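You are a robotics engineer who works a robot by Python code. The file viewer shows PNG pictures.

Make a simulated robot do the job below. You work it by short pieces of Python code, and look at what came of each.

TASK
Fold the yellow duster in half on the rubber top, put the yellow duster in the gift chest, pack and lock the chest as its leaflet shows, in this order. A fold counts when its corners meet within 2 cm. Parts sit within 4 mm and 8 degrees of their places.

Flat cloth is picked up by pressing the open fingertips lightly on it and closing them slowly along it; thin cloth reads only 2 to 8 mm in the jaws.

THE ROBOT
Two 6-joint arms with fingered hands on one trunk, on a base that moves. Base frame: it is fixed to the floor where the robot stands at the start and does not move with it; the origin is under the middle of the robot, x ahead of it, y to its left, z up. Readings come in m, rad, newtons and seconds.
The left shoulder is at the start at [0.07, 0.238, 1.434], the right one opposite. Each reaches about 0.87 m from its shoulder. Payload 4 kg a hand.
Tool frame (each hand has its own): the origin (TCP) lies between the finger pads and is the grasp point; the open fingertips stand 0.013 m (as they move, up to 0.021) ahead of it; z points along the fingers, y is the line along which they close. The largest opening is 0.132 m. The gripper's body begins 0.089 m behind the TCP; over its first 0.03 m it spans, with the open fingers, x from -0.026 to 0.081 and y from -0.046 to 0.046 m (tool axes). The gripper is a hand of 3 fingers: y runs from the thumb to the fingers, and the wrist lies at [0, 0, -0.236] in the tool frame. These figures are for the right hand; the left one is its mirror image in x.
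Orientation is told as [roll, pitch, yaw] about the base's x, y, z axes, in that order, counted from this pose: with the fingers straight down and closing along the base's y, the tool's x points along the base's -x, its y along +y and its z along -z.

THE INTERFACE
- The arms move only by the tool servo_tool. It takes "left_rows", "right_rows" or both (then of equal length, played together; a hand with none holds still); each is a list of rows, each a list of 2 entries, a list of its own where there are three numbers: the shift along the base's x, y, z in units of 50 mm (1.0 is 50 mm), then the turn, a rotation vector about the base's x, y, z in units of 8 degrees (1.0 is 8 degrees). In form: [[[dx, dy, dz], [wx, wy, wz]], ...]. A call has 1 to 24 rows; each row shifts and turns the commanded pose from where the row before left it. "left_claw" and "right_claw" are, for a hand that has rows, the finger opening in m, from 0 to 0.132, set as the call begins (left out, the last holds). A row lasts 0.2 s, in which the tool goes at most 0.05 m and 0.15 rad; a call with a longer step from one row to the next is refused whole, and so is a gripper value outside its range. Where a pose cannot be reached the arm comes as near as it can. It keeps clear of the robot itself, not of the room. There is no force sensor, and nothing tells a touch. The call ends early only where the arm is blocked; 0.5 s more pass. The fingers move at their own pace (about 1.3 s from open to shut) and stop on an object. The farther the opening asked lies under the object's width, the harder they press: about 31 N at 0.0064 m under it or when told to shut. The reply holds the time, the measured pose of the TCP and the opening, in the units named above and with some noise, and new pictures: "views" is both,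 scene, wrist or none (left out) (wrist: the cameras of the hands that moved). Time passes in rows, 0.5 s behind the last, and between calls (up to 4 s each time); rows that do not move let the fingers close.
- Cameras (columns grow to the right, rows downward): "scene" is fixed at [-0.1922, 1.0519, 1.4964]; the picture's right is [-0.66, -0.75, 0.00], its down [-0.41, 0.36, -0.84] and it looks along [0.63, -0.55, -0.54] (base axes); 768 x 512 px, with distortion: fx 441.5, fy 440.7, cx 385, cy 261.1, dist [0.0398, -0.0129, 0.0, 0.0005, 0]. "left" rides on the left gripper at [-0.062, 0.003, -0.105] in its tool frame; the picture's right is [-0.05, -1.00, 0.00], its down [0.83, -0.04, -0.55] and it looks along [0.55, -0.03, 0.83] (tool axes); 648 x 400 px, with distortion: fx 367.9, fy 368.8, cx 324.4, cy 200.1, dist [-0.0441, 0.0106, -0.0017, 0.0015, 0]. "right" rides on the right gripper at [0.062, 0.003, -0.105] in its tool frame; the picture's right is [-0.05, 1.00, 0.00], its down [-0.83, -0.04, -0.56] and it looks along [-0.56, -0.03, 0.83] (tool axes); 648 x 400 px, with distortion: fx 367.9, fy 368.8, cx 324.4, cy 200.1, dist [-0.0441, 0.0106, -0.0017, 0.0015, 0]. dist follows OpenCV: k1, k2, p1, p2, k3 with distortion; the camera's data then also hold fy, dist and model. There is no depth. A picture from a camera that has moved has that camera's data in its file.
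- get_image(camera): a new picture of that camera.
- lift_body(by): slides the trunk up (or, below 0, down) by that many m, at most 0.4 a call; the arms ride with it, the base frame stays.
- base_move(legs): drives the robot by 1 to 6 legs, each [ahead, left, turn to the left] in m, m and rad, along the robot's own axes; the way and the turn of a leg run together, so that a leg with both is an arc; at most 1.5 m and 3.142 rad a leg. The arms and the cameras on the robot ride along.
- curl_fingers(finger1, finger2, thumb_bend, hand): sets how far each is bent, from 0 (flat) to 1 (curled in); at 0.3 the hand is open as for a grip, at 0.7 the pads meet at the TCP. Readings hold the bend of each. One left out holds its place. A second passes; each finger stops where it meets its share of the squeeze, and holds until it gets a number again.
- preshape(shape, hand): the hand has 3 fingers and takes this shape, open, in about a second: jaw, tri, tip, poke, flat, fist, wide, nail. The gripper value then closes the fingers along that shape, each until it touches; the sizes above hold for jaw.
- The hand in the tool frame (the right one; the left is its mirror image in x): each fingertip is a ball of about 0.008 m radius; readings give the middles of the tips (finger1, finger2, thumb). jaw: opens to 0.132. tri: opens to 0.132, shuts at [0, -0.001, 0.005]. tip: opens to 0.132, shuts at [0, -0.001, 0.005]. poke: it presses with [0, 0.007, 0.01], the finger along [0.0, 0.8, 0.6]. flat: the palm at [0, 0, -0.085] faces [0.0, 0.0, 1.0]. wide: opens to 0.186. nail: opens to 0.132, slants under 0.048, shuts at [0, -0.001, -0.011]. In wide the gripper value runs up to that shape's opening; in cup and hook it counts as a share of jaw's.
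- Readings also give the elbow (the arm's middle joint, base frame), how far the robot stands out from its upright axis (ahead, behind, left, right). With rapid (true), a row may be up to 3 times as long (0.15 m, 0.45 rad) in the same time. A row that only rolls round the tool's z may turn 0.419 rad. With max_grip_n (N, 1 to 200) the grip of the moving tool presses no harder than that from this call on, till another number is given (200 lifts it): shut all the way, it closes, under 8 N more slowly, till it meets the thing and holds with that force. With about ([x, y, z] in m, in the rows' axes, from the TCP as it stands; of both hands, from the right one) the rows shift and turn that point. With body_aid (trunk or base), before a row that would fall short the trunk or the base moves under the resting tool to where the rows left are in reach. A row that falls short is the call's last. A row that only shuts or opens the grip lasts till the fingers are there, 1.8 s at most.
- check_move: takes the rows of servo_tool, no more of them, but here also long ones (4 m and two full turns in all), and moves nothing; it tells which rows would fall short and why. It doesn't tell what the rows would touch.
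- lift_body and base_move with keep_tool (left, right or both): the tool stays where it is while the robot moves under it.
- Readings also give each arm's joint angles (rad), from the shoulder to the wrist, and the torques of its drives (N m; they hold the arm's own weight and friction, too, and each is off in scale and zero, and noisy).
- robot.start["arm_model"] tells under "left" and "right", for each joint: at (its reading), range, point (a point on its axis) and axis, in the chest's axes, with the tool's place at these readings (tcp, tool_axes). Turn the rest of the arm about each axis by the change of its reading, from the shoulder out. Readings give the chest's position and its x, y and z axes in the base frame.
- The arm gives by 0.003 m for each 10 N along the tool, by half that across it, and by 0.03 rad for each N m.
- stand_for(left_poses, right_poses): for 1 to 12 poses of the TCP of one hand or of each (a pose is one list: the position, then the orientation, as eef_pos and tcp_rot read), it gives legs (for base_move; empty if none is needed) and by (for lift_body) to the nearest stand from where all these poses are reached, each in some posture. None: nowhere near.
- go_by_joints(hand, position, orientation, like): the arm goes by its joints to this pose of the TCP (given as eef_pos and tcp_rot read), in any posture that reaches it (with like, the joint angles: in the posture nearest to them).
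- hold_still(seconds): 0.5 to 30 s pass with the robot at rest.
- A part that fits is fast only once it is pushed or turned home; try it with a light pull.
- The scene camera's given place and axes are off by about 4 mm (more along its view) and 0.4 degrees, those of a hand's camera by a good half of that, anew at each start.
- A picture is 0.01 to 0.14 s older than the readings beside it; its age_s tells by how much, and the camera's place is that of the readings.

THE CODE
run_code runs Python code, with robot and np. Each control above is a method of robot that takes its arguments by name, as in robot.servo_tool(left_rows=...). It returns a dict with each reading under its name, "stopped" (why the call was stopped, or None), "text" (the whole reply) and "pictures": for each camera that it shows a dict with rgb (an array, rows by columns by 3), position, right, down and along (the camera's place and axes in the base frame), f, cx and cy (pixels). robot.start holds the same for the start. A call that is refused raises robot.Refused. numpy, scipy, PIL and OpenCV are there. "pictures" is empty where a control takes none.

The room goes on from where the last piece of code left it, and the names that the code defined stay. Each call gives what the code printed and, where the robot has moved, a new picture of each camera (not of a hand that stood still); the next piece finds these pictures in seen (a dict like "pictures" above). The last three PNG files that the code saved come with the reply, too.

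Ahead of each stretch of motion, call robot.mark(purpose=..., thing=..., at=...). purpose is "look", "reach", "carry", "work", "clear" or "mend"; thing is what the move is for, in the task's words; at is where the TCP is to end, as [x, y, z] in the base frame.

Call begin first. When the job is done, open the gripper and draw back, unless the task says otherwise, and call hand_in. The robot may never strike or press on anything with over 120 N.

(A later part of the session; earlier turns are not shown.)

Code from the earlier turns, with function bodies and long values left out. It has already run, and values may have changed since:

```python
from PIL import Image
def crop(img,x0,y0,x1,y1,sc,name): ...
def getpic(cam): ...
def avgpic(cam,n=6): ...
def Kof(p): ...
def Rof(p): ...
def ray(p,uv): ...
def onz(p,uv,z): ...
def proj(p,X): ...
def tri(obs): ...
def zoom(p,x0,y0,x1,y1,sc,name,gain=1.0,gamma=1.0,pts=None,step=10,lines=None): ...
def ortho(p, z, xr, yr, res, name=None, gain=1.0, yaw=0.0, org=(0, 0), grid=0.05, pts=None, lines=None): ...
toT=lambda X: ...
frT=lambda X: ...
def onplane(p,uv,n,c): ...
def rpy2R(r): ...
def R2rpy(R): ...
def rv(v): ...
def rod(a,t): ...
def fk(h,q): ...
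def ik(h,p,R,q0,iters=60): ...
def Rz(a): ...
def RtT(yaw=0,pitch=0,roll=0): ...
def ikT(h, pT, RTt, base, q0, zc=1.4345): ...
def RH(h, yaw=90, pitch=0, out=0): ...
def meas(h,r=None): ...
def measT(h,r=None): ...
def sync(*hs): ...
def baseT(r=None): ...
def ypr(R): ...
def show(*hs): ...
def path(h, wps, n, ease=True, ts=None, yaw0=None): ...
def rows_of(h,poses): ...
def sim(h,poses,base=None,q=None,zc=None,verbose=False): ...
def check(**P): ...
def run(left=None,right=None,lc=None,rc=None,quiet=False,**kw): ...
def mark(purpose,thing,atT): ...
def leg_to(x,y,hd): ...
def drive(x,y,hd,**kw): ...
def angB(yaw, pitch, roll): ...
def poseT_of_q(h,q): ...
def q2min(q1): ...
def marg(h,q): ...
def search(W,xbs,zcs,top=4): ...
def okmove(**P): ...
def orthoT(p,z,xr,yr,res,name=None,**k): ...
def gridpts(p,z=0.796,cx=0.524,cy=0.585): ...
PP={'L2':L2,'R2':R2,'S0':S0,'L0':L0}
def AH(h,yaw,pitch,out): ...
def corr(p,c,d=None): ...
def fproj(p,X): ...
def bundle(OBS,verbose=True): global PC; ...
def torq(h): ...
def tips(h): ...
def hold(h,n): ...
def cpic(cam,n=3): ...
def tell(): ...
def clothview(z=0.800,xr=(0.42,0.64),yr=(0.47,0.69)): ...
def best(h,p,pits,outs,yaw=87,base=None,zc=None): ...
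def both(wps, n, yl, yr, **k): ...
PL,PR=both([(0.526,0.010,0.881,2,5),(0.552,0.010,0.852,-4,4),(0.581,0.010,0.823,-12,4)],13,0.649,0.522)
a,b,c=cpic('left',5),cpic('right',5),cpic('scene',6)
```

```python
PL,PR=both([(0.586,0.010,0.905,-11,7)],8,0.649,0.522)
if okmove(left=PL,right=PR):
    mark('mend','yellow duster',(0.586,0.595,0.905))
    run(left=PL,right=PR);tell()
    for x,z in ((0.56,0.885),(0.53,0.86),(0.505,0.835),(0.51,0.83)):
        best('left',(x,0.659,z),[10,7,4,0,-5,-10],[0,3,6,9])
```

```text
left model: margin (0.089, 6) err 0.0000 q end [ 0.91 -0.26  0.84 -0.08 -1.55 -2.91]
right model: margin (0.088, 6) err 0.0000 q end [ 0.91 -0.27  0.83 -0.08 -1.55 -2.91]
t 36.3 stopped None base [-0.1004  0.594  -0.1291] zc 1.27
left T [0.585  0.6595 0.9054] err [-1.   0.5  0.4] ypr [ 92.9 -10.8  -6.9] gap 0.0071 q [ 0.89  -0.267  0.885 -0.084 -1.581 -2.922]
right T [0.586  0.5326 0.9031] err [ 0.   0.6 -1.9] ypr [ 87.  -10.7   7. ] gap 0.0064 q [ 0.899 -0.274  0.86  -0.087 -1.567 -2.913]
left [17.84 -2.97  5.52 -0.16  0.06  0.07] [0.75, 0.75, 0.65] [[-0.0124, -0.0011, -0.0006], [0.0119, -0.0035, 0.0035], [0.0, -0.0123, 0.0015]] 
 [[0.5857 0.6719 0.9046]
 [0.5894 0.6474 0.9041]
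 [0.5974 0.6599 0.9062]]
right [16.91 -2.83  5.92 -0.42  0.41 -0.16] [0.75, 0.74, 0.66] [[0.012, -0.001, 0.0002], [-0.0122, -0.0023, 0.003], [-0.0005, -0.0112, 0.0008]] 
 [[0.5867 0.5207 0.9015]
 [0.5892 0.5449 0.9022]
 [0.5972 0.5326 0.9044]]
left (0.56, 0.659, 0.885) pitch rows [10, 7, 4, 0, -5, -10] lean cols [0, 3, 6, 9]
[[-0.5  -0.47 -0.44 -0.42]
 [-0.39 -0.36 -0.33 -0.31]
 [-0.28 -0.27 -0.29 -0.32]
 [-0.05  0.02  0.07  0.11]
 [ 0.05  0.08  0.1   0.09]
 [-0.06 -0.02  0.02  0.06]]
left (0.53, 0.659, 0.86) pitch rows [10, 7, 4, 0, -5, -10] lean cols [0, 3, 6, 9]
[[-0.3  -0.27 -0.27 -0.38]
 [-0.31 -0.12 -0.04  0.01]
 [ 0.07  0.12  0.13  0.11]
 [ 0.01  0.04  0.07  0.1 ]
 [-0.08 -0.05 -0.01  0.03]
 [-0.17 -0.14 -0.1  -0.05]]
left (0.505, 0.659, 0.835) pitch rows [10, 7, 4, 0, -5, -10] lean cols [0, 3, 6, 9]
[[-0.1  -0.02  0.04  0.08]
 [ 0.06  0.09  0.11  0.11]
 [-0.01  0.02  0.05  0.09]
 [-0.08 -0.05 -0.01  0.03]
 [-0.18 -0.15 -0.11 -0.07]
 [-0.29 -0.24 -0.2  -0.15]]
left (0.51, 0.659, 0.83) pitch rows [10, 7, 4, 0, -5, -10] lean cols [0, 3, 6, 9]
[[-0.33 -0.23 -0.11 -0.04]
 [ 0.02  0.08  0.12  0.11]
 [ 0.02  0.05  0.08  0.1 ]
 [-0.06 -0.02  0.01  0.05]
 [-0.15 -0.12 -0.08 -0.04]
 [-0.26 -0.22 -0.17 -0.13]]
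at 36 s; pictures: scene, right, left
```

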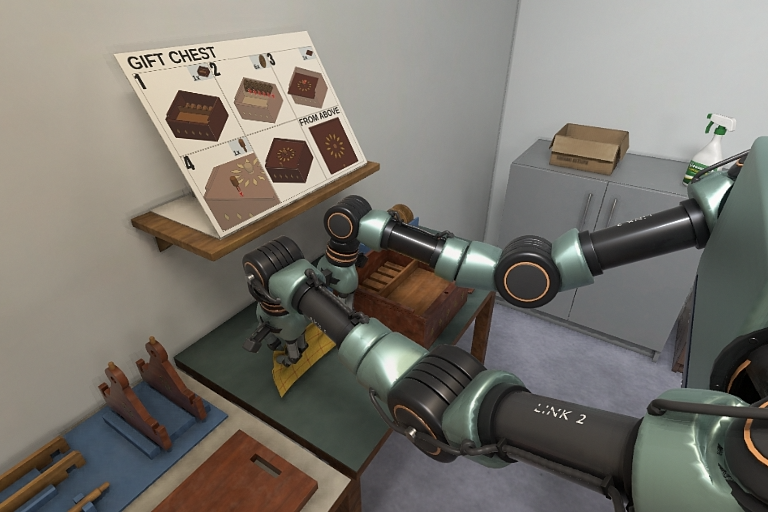

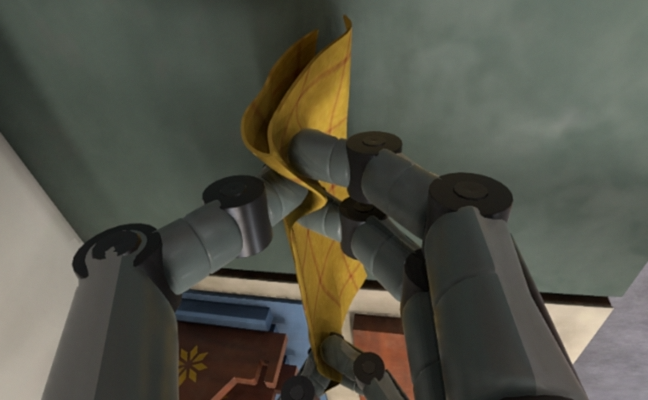

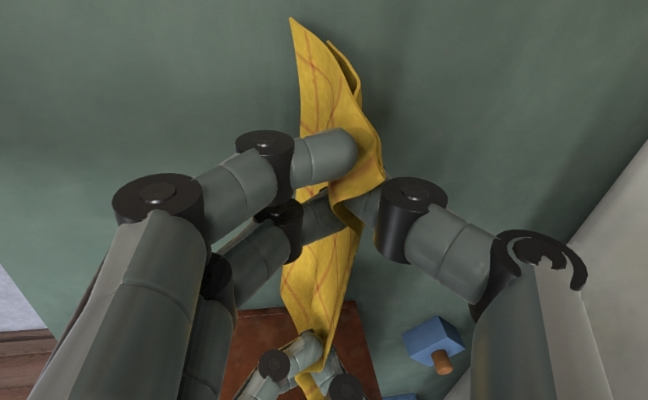

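```python
PP['L4']=avgpic('left',5)
PL,PR=both([(0.566,0.010,0.890,-5,6),(0.534,0.010,0.863,2,5),(0.503,0.010,0.832,7,4)],13,0.649,0.522)
if okmove(left=PL,right=PR):
    mark('work','yellow duster',(0.455,0.595,0.832))
    run(left=PL,right=PR)
    b=baseT();drive(b[0]-0.045,b[1],b[2])
    clothview(0.803,(0.40,0.62),(0.48,0.71))
```

```text
left model: margin (0.086, 12) err 0.0000 q end [ 0.86 -0.27  0.69 -0.08 -1.68 -2.87]
right model: margin (0.082, 12) err 0.0000 q end [ 0.87 -0.28  0.68 -0.08 -1.68 -2.87]
t 40.6 stopped None base [-0.1004  0.594  -0.1291] zc 1.27
left T [0.5028 0.6593 0.8306] err [-0.2  0.3 -1.4] ypr [93.2  6.9 -3.9] gap 0.0071 q [ 0.833 -0.278  0.761 -0.094 -1.71  -2.873]
right T [0.5017 0.5337 0.83  ] err [-1.3  1.7 -2. ] ypr [86.8  7.   4.2] gap 0.0064 q [ 0.843 -0.283  0.735 -0.093 -1.698 -2.868]
t 42.2 stopped None base [-0.1451  0.595  -0.0145] zc 1.2695
left T [0.4574 0.658  0.8314] err [0. 0. 0.] ypr [93.2  7.1 -3.8] gap 0.0071 q [ 0.84  -0.276  0.747 -0.093 -1.709 -2.871]
right T [0.4578 0.5334 0.8313] err [0. 0. 0.] ypr [87.   6.9  4. ] gap 0.0064 q [ 0.846 -0.283  0.73  -0.091 -1.695 -2.868]
at 43 s; pictures: scene, right, left, a.png
```

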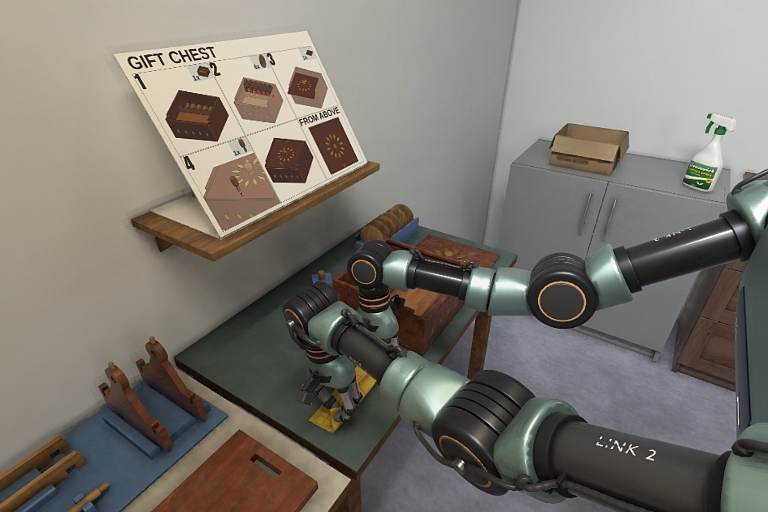

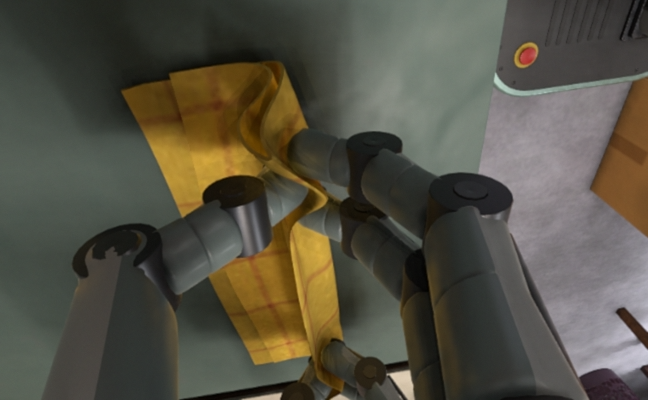

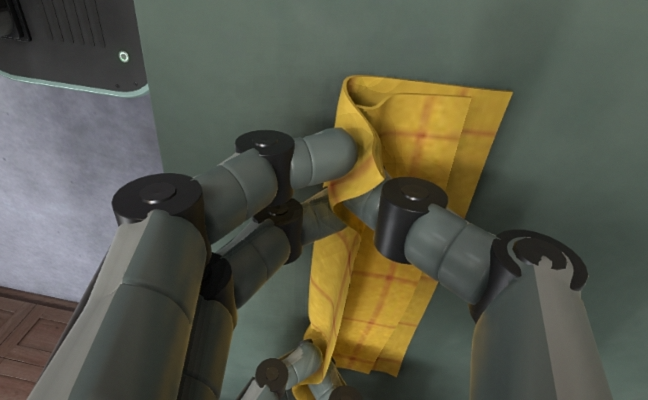

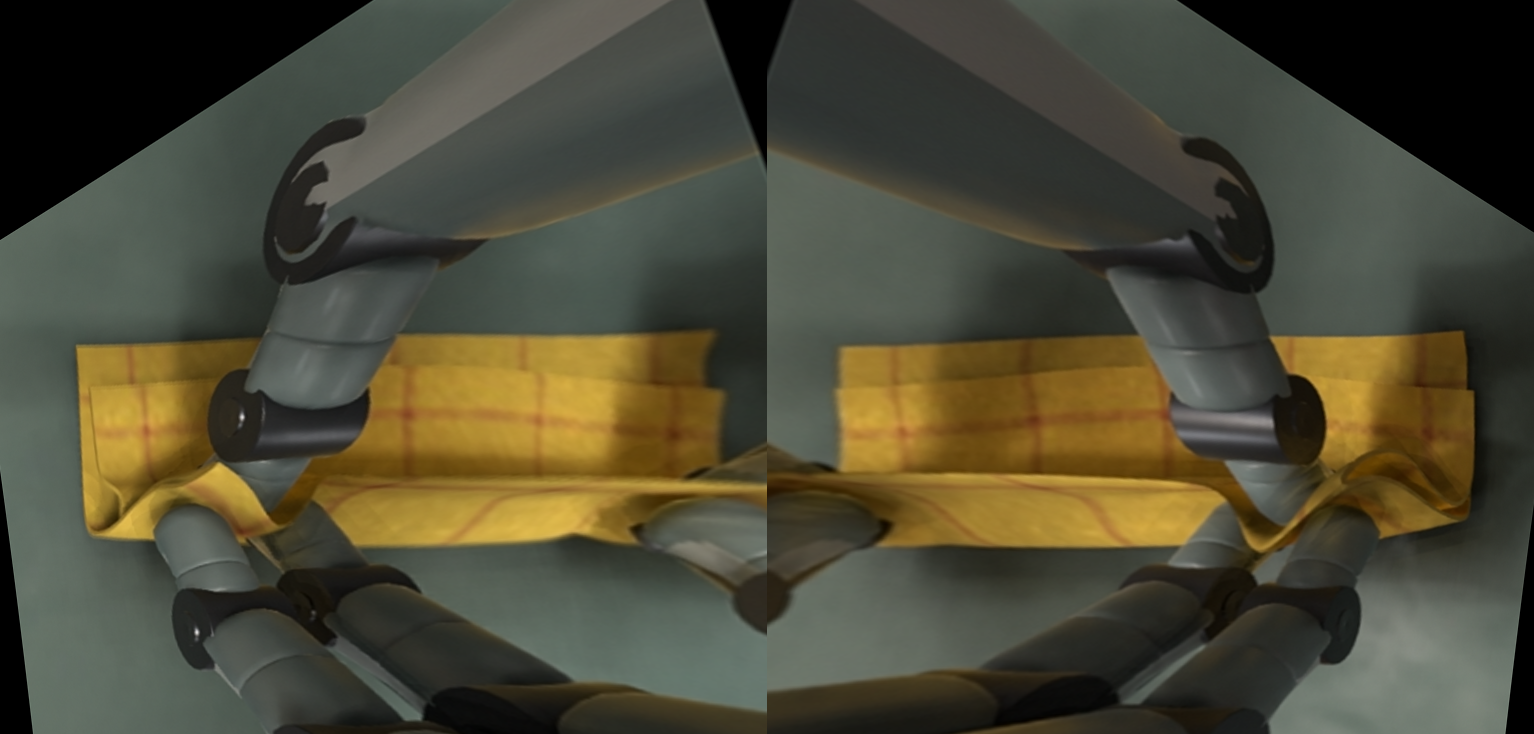

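```python
for x,z in ((0.445,0.82),(0.435,0.816),(0.42,0.82),(0.405,0.822),(0.42,0.86)):
    best('right',(x,0.533,z),[22,19,16,13,10,7],[2,4,6,9,12])
```

```text
right (0.445, 0.533, 0.82) pitch rows [22, 19, 16, 13, 10, 7] lean cols [2, 4, 6, 9, 12]
[[-0.71 -0.69 -0.67 -0.64 -0.62]
 [-0.6  -0.58 -0.56 -0.54 -0.52]
 [-0.52 -0.54 -0.27 -0.34 -0.32]
 [-0.14 -0.07 -0.03  0.02  0.06]
 [ 0.08  0.09  0.11  0.12  0.11]
 [ 0.    0.03  0.05  0.08  0.1 ]]
right (0.435, 0.533, 0.816) pitch rows [22, 19, 16, 13, 10, 7] lean cols [2, 4, 6, 9, 12]
[[-0.64 -0.62 -0.6  -0.58 -0.55]
 [-0.53 -0.51 -0.51 -0.53 -0.27]
 [-0.33 -0.26 -0.15 -0.07 -0.01]
 [ 0.04  0.08  0.11  0.13  0.12]
 [ 0.02  0.04  0.06  0.1   0.11]
 [-0.03 -0.01  0.02  0.05  0.09]]
right (0.42, 0.533, 0.82) pitch rows [22, 19, 16, 13, 10, 7] lean cols [2, 4, 6, 9, 12]
[[-0.5  -0.53 -0.51 -0.29 -0.32]
 [-0.19 -0.11 -0.06  0.    0.05]
 [ 0.08  0.09  0.11  0.14  0.13]
 [ 0.01  0.03  0.05  0.08  0.12]
 [-0.04 -0.02  0.    0.04  0.08]
 [-0.1  -0.08 -0.06 -0.02  0.02]]
right (0.405, 0.533, 0.822) pitch rows [22, 19, 16, 13, 10, 7] lean cols [2, 4, 6, 9, 12]
[[-0.11 -0.05 -0.01  0.05  0.09]
 [ 0.06  0.08  0.1   0.12  0.14]
 [-0.01  0.02  0.04  0.07  0.11]
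 [-0.06 -0.03 -0.01  0.03  0.06]
 [-0.12 -0.09 -0.07 -0.03  0.01]
 [-0.18 -0.16 -0.13 -0.09 -0.05]]
right (0.42, 0.533, 0.86) pitch rows [22, 19, 16, 13, 10, 7] lean cols [2, 4, 6, 9, 12]
[[-0.14 -0.08 -0.03  0.03  0.08]
 [ 0.1   0.12  0.11  0.1   0.1 ]
 [ 0.04  0.05  0.07  0.09  0.09]
 [-0.03 -0.    0.02  0.06  0.09]
 [-0.08 -0.05 -0.02  0.02  0.06]
 [-0.13 -0.1  -0.08 -0.04  0.  ]]
at 43 s; pictures: none, as the robot has not moved
```

```python
PL,PR=both([(0.436,0.010,0.8205,13,5)],5,0.649,0.523)
print([np.round(p+R@np.array([0.081,0,-0.089]),3) for p,R in PR[-1:]])
if okmove(left=PL,right=PR):
    mark('work','yellow duster',(0.42,0.595,0.823))
    run(left=PL,right=PR)
    PL,PR=both([(0.415,0.010,0.826,17,5)],4,0.649,0.523)
    if okmove(left=PL,right=PR):
        run(left=PL,right=PR,lc=0.034,rc=0.034);tell()
    clothview(0.803,(0.37,0.59),(0.48,0.71))
```

```text
left model: margin (0.081, 0) err 0.0000 q end [ 0.89 -0.26  0.6  -0.03 -1.71 -2.86]
right model: margin (0.083, 0) err 0.0000 q end [ 0.89 -0.26  0.6  -0.03 -1.71 -2.86]
[array([0.45 , 0.445, 0.901])]
t 44.8 stopped None base [-0.1449  0.5949 -0.0145] zc 1.269
left T [0.4364 0.6594 0.8208] err [0.4 0.4 0.3] ypr [92.9 12.8 -5. ] gap 0.0071 q [ 0.852 -0.26   0.684 -0.04  -1.747 -2.869]
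right T [0.4367 0.533  0.8211] err [ 0.7 -0.   0.6] ypr [87.2 12.8  5.2] gap 0.0064 q [ 0.864 -0.267  0.656 -0.037 -1.735 -2.862]
left model: margin (0.088, 3) err 0.0000 q end [ 0.85 -0.27  0.68 -0.02 -1.82 -2.85]
right model: margin (0.089, 3) err 0.0000 q end [ 0.85 -0.27  0.68 -0.03 -1.82 -2.85]
t 46.2 stopped None base [-0.1449  0.5949 -0.0145] zc 1.2691
left T [0.4165 0.6593 0.8283] err [1.5 0.3 2.3] ypr [92.9 16.9 -4.9] gap 0.0346 q [ 0.829 -0.265  0.726 -0.033 -1.841 -2.861]
right T [0.4159 0.5318 0.8256] err [ 0.9 -1.2 -0.4] ypr [86.5 16.9  5. ] gap 0.0348 q [ 0.831 -0.274  0.717 -0.035 -1.836 -2.847]
left [17.97 -4.21  4.92  0.14 -0.14  0.06] [0.6, 0.59, 0.59] [[-0.0114, 0.0244, 0.0051], [0.0119, 0.0261, 0.0059], [-0.0002, -0.0263, 0.0049]] 
 [[0.3909 0.669  0.8299]
 [0.3907 0.6457 0.8312]
 [0.4401 0.6605 0.8159]]
right [15.34 -3.87  5.68 -0.08  0.03 -0.16] [0.59, 0.6, 0.59] [[0.012, 0.0243, 0.0051], [-0.0129, 0.0253, 0.0041], [-0.0004, -0.0257, 0.0038]] 
 [[0.3902 0.5217 0.8271]
 [0.3916 0.5465 0.83  ]
 [0.4393 0.5309 0.8144]]
at 46 s; pictures: scene, right, left, a.png
```

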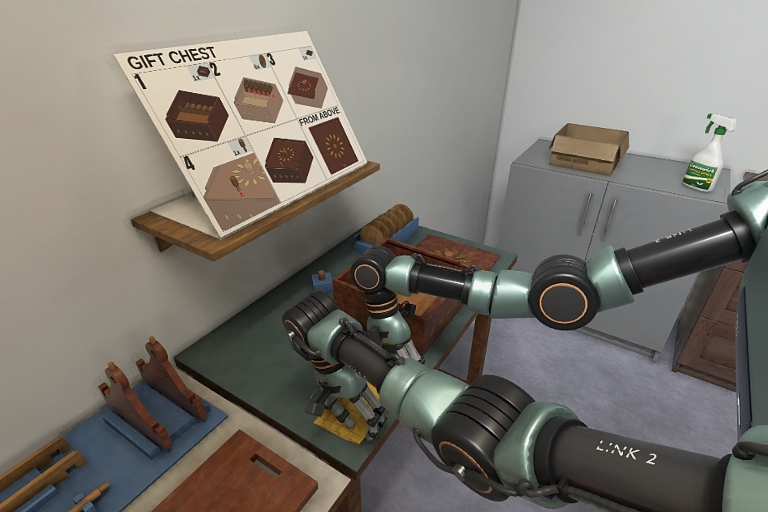

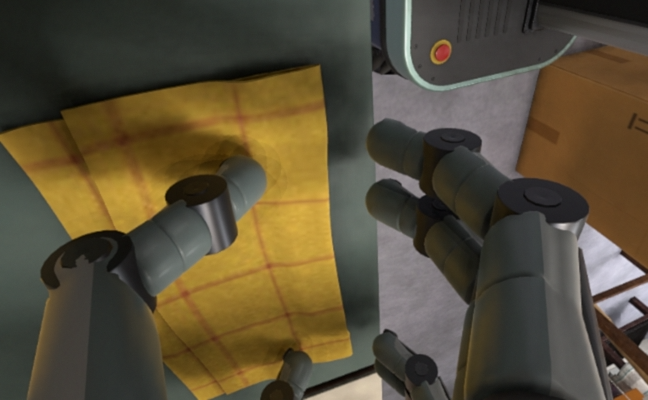

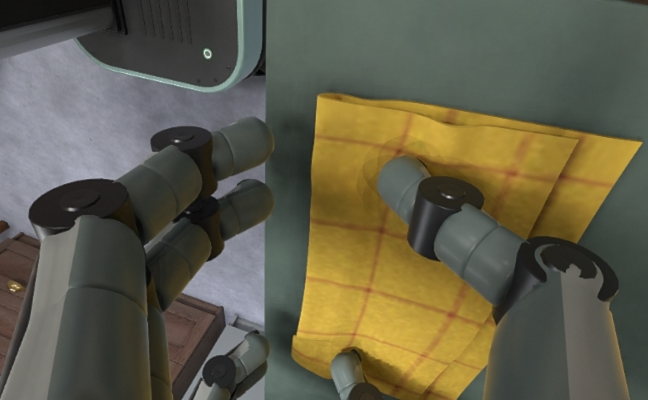

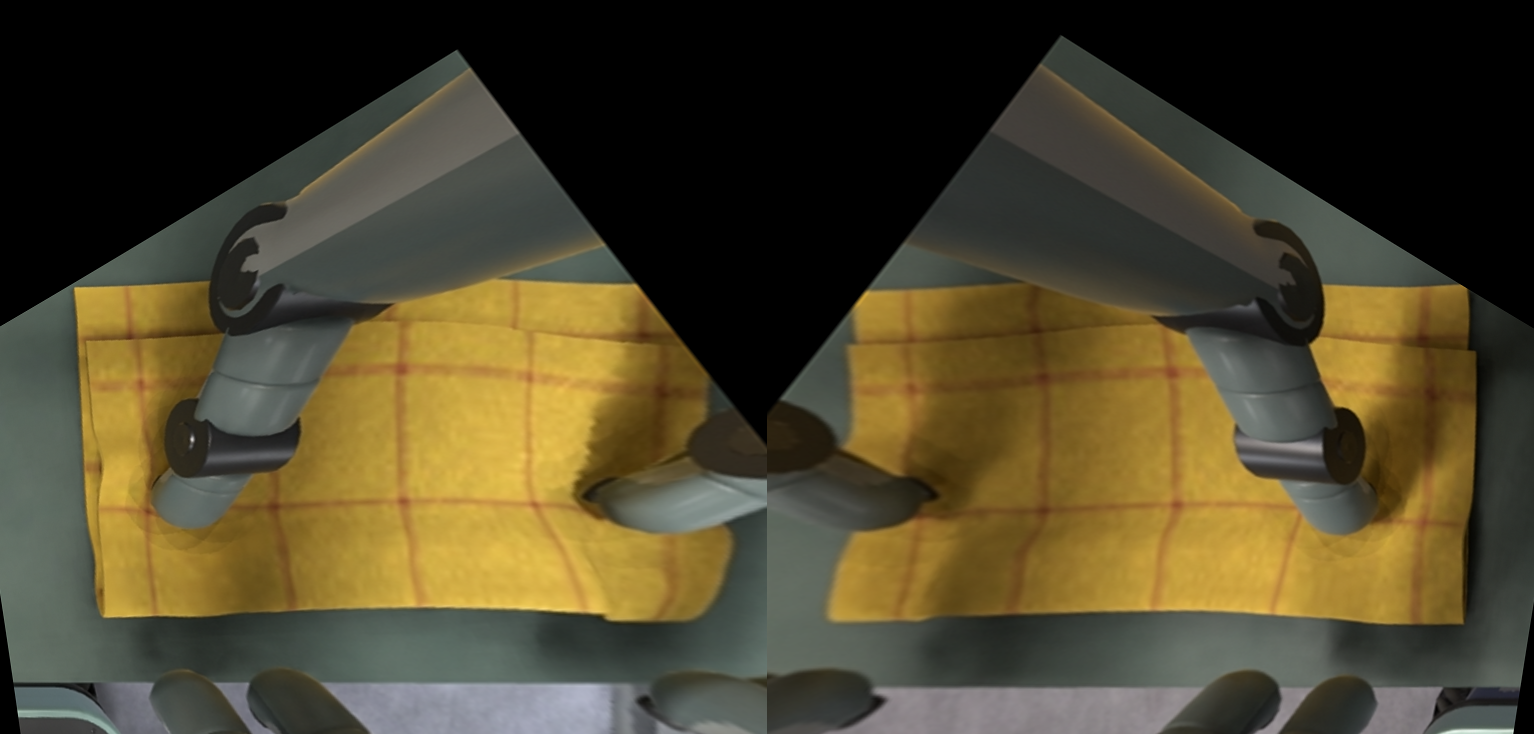

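```python
PL,PR=both([(0.432,0.010,0.832,12,4),(0.451,0.010,0.826,7.5,3),(0.452,0.010,0.8185,7,3)],7,0.649,0.523)
if okmove(left=PL,right=PR):
    mark('work','yellow duster',(0.466,0.595,0.8185))
    run(left=PL,right=PR);tell()
    clothview(0.803,(0.37,0.59),(0.48,0.71))
```

```text
left model: margin (0.048, 3) err 0.0000 q end [ 0.84 -0.28  0.69 -0.11 -1.66 -2.87]
right model: margin (0.05, 3) err 0.0000 q end [ 0.84 -0.28  0.69 -0.11 -1.66 -2.87]
t 48.0 stopped None base [-0.1449  0.5949 -0.0145] zc 1.2691
left T [0.4522 0.6599 0.8189] err [0.2 0.9 0.4] ypr [92.9  7.2 -3.1] gap 0.0346 q [ 0.819 -0.279  0.747 -0.112 -1.691 -2.878]
right T [0.4518 0.5324 0.8194] err [-0.2 -0.6  0.9] ypr [86.9  7.3  3.2] gap 0.0345 q [ 0.827 -0.286  0.724 -0.11  -1.681 -2.866]
left [17.38 -3.97  5.62  0.05 -0.09  0.03] [0.6, 0.6, 0.59] [[-0.0114, 0.0244, 0.0051], [0.0113, 0.0256, 0.0051], [-0.0002, -0.0263, 0.0049]] 
 [[0.4268 0.6698 0.8164]
 [0.4269 0.6471 0.8176]
 [0.4776 0.6612 0.8107]]
right [15.25 -3.75  5.84 -0.18  0.25 -0.17] [0.6, 0.6, 0.59] [[0.012, 0.0243, 0.0051], [-0.0129, 0.0253, 0.0041], [-0.0004, -0.0257, 0.0038]] 
 [[0.4264 0.522  0.8169]
 [0.4271 0.5468 0.8192]
 [0.4768 0.5316 0.8123]]
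at 48 s; pictures: scene, right, left, a.png
```

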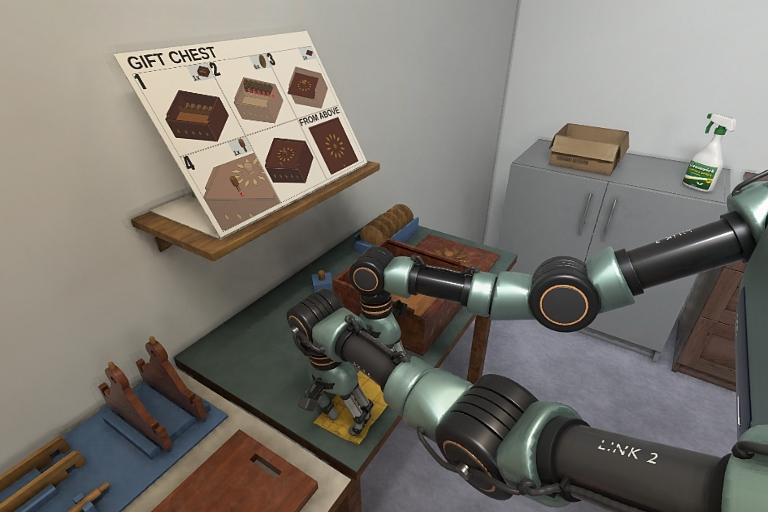

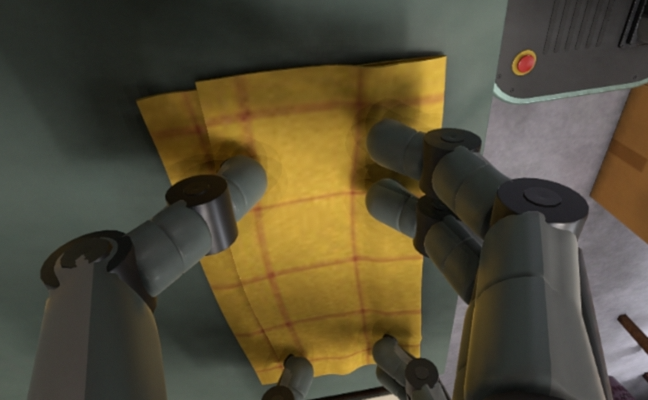

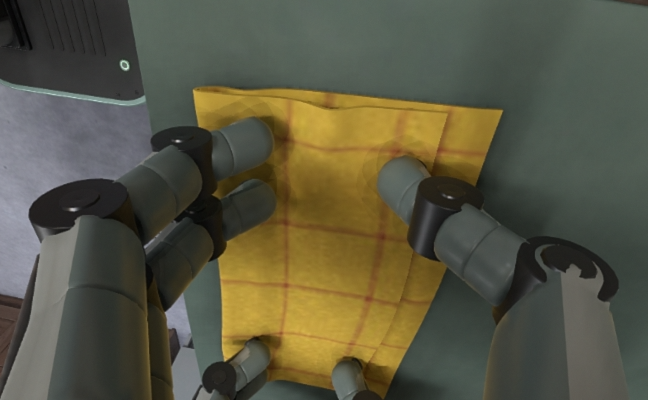

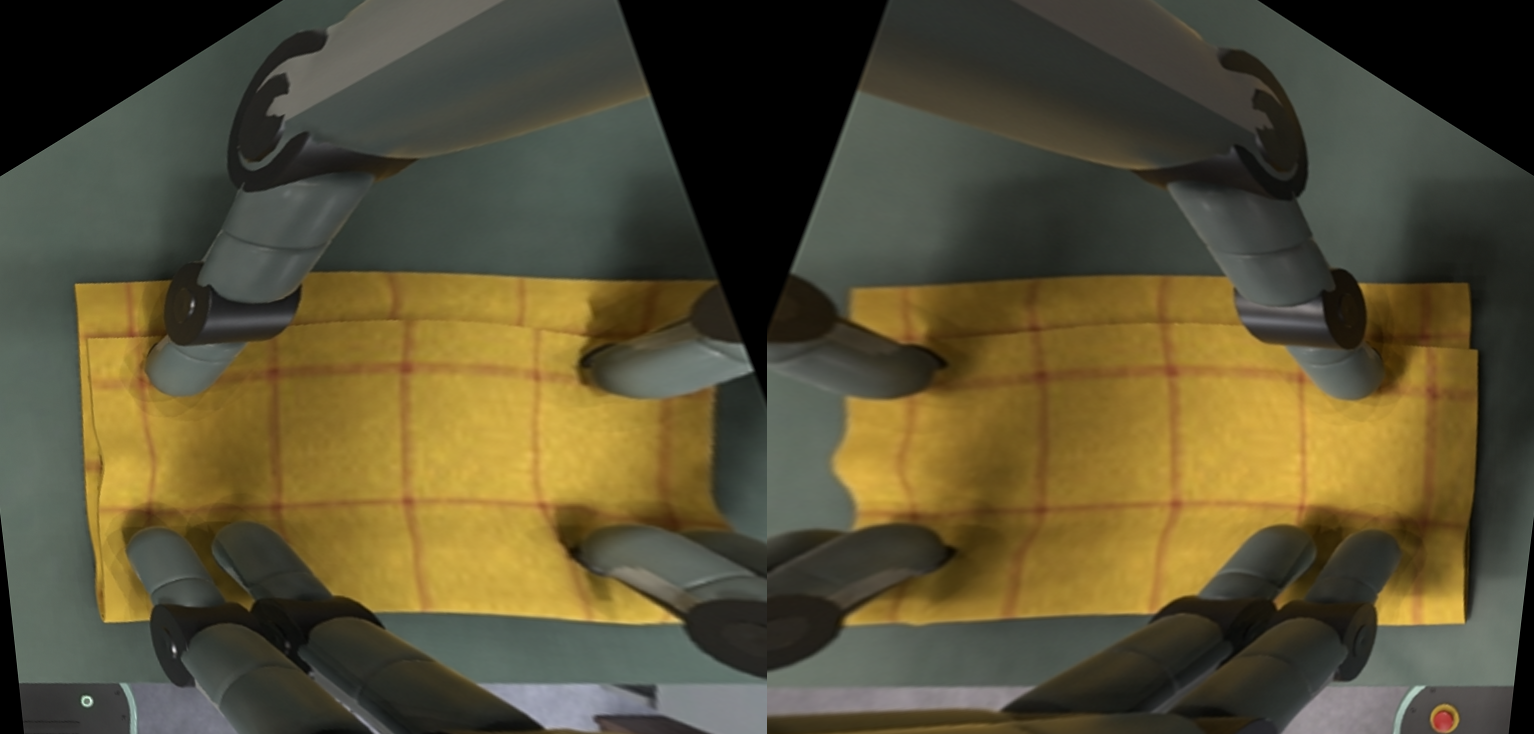

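```python
PL,PR=both([(0.454,0.010,0.8175,6.7,3),(0.467,0.010,0.8165,5,3)],6,0.649,0.523)
if okmove(left=PL,right=PR):
    run(left=PL,right=PR);tell()
    clothview(0.803,(0.37,0.59),(0.48,0.71))
```

```text
left model: margin (0.055, 0) err 0.0000 q end [ 0.89 -0.28  0.6  -0.1  -1.59 -2.86]
right model: margin (0.057, 0) err 0.0000 q end [ 0.89 -0.27  0.6  -0.1  -1.59 -2.86]
t 49.6 stopped None base [-0.145   0.5949 -0.0145] zc 1.2695
left T [0.4675 0.6591 0.8193] err [0.5 0.1 2.8] ypr [92.9  4.9 -3.1] gap 0.0334 q [ 0.86  -0.274  0.667 -0.106 -1.618 -2.873]
right T [0.4663 0.5321 0.8184] err [-0.7 -0.9  1.9] ypr [86.8  5.2  3. ] gap 0.0333 q [ 0.874 -0.279  0.639 -0.106 -1.609 -2.861]
left [16.63 -3.37  5.06  0.04  0.18  0.01] [0.6, 0.6, 0.6] [[-0.0114, 0.0244, 0.0051], [0.0113, 0.0256, 0.0051], [-0.0001, -0.0257, 0.0044]] 
 [[0.4421 0.6689 0.8158]
 [0.4422 0.6462 0.817 ]
 [0.4927 0.6602 0.8127]]
right [14.59 -2.64  5.37 -0.49  0.62 -0.18] [0.6, 0.6, 0.6] [[0.012, 0.0243, 0.0051], [-0.0129, 0.0253, 0.0041], [-0.0001, -0.025, 0.0046]] 
 [[0.441  0.5217 0.815 ]
 [0.4416 0.5466 0.8173]
 [0.4908 0.531  0.8115]]
at 50 s; pictures: scene, right, left, a.png
```

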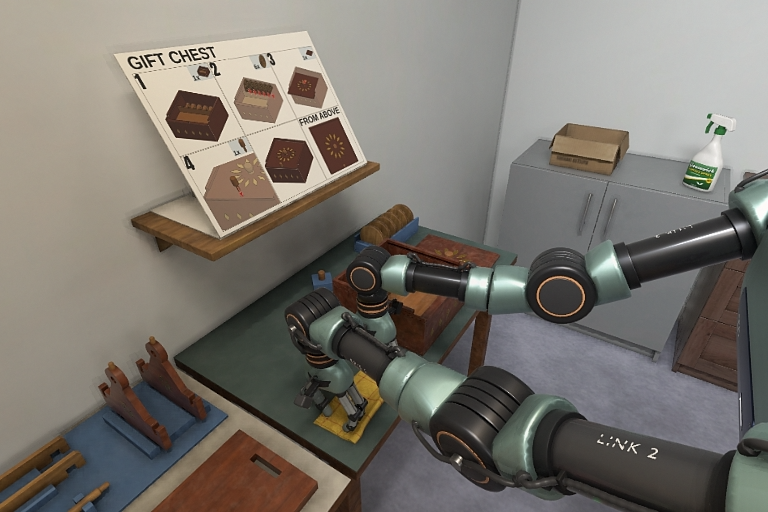

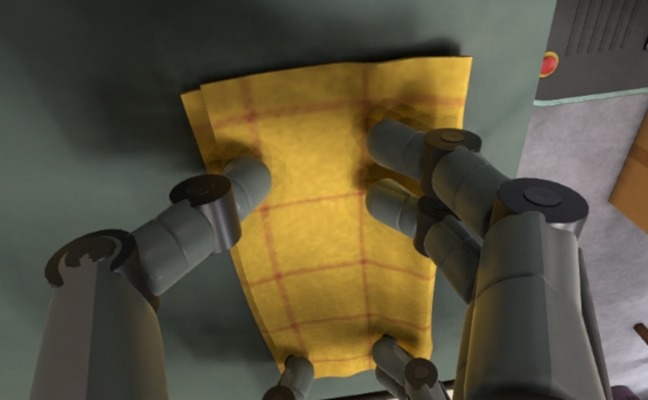

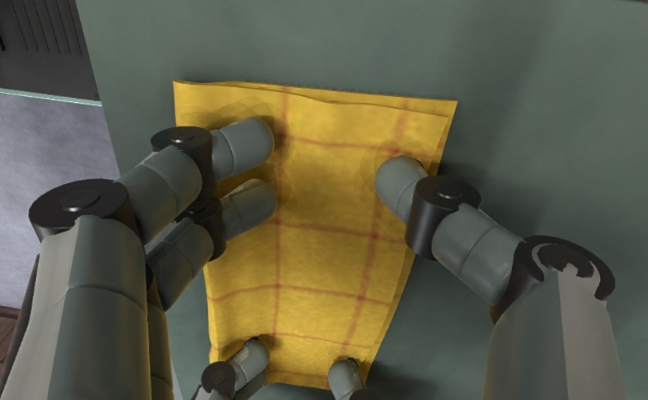

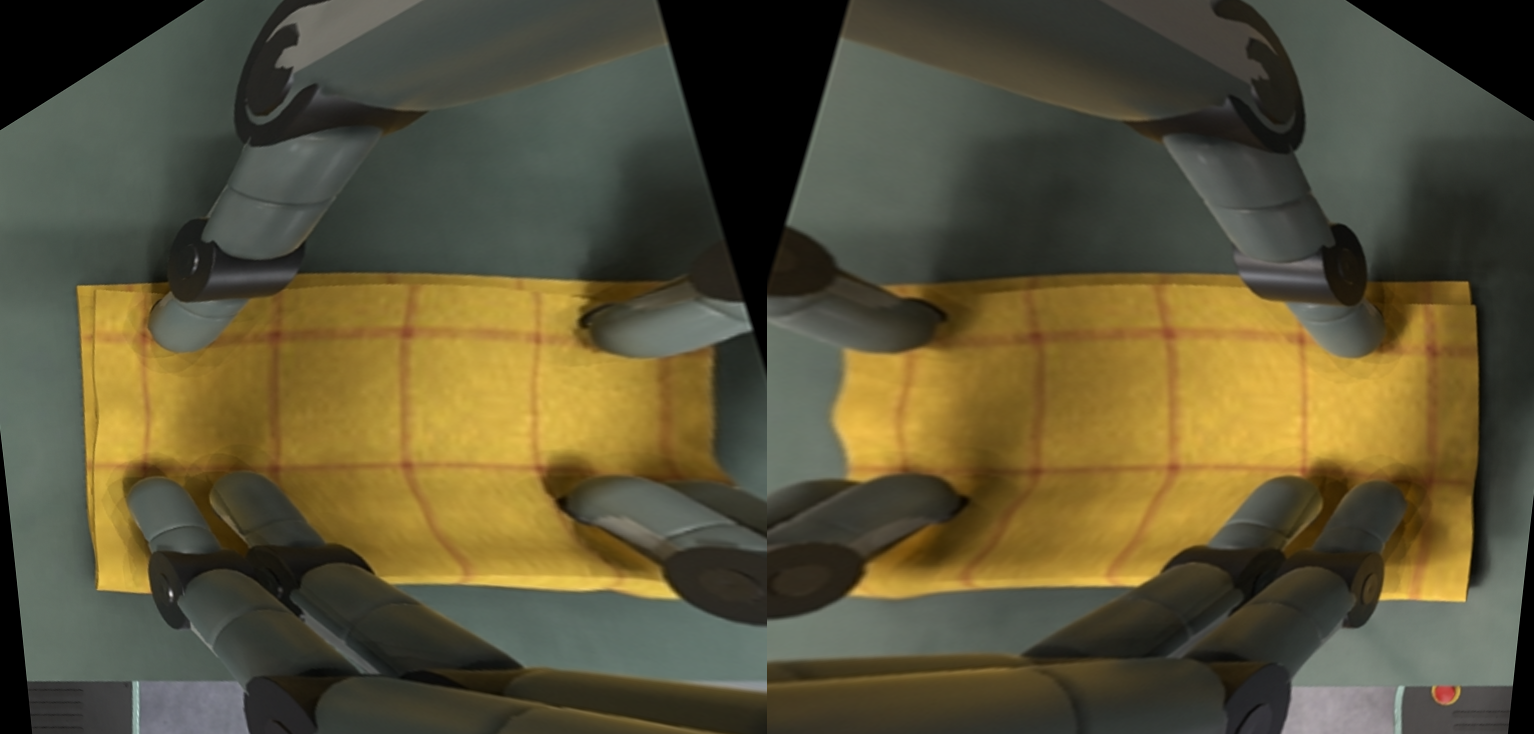

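```python
PL,PR=both([(0.468,0.009,0.835,4.5,3),(0.481,0.006,0.862,1,4)],5,0.649,0.523)
if okmove(left=PL,right=PR):
    mark('clear','yellow duster',(0.481,0.592,0.862))
    run(left=PL,right=PR)
    mark('reach','yellow duster',(0.435,0.592,0.815))
    b=baseT();drive(b[0]-0.043,b[1],b[2])
    a,b=clothview(0.803,(0.37,0.59),(0.48,0.71))
    c=cpic('scene',5);zoom(c,295,365,400,455,11,'b.png',gain=1.2)
```

```text
left model: margin (0.036, 4) err 0.0000 q end [ 0.85 -0.29  0.81 -0.12 -1.68 -2.88]
right model: margin (0.057, 3) err 0.0000 q end [ 0.84 -0.28  0.83 -0.11 -1.7  -2.89]
t 51.1 stopped None base [-0.1449  0.5949 -0.0145] zc 1.2706
left T [0.4792 0.6565 0.8621] err [-1.8  1.5  0.1] ypr [93.   0.8 -4. ] gap 0.0346 q [ 0.824 -0.293  0.873 -0.127 -1.712 -2.889]
right T [0.4813 0.5276 0.862 ] err [ 0.3 -1.4  0. ] ypr [86.7  1.1  3.8] gap 0.0349 q [ 0.829 -0.29   0.866 -0.126 -1.716 -2.889]
t 52.6 stopped None base [-0.1897  0.5922 -0.0718] zc 1.2702
left T [0.4371 0.656  0.8627] err [0. 0. 0.] ypr [93.   0.8 -4. ] gap 0.0345 q [ 0.829 -0.293  0.864 -0.126 -1.709 -2.887]
right T [0.4365 0.5279 0.8634] err [0. 0. 0.] ypr [86.8  1.1  4.1] gap 0.0349 q [ 0.829 -0.288  0.864 -0.12  -1.714 -2.887]
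at 53 s; pictures: scene, right, left, a.png, b.png
```

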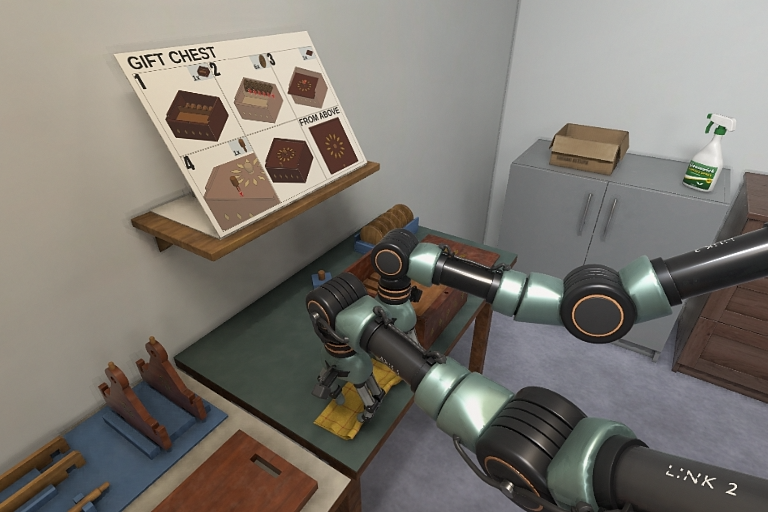

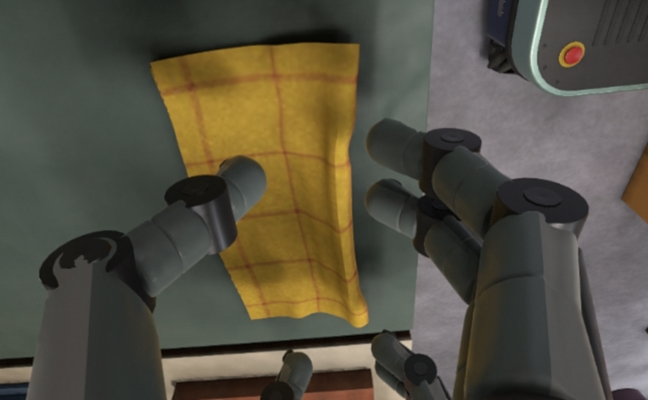

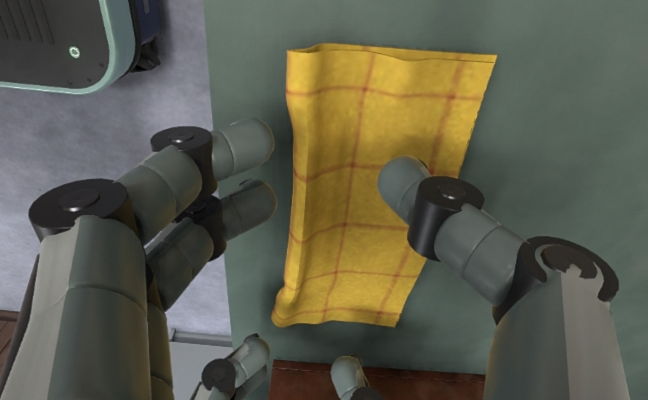

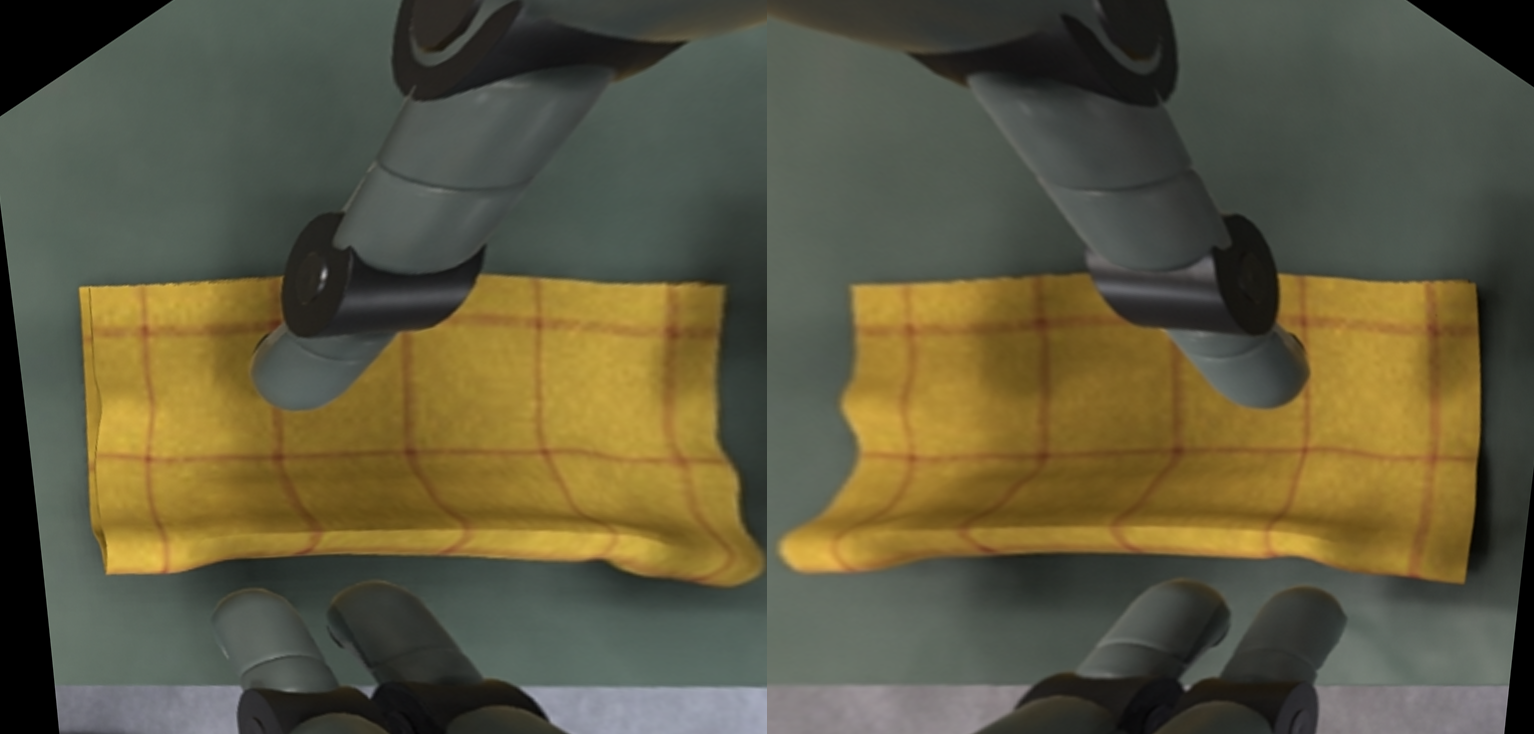

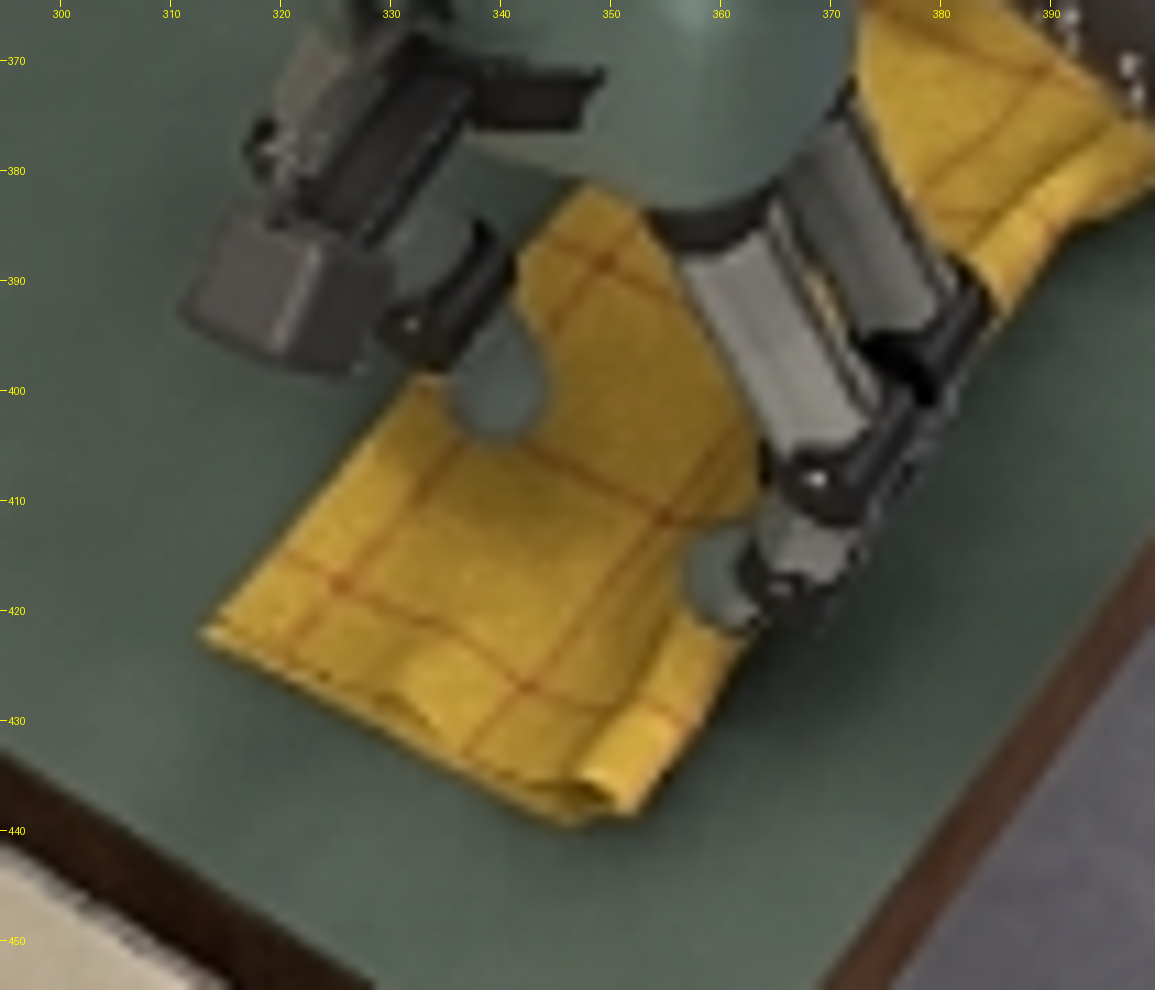

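```python
a,b=cpic('left',5),cpic('right',5)
rows=[]
for z in (0.812,0.817,0.822):
    rows.append(np.hstack([orthoT(p,z,(0.405,0.46),(0.48,0.71),0.0003,gain=1.2) for p in (a,b)]))
Image.fromarray(np.vstack(rows)).save('a.png')
for nm,(ua,va),(ub,vb) in [('mid top',(468,533),(346,530)),('left top',(322,533),(196,530)),('right top',(617,533),(501,535))]:
    A=frT([0.59-va*0.0003,0.71-ua*0.0003,0.803]);B=frT([0.59-vb*0.0003,0.71-ub*0.0003,0.803])
    X,e=tri([(a,proj(a,A)[0]),(b,proj(b,B)[0])]);print(nm,toT(X),e)
zoom(a,260,30,400,120,9,'b.png',gain=1.3)
```

```text
mid top [0.4306 0.5885 0.8222] [array([0.4, 0. ]), array([ 0.4, -0. ])]
left top [0.4306 0.6274 0.8229] [array([0.4, 0. ]), array([ 0.3, -0. ])]
right top [0.4299 0.5481 0.8213] [array([-0.8, -0.1]), array([-1. ,  0.1])]
at 53 s; pictures: a.png, b.png
```

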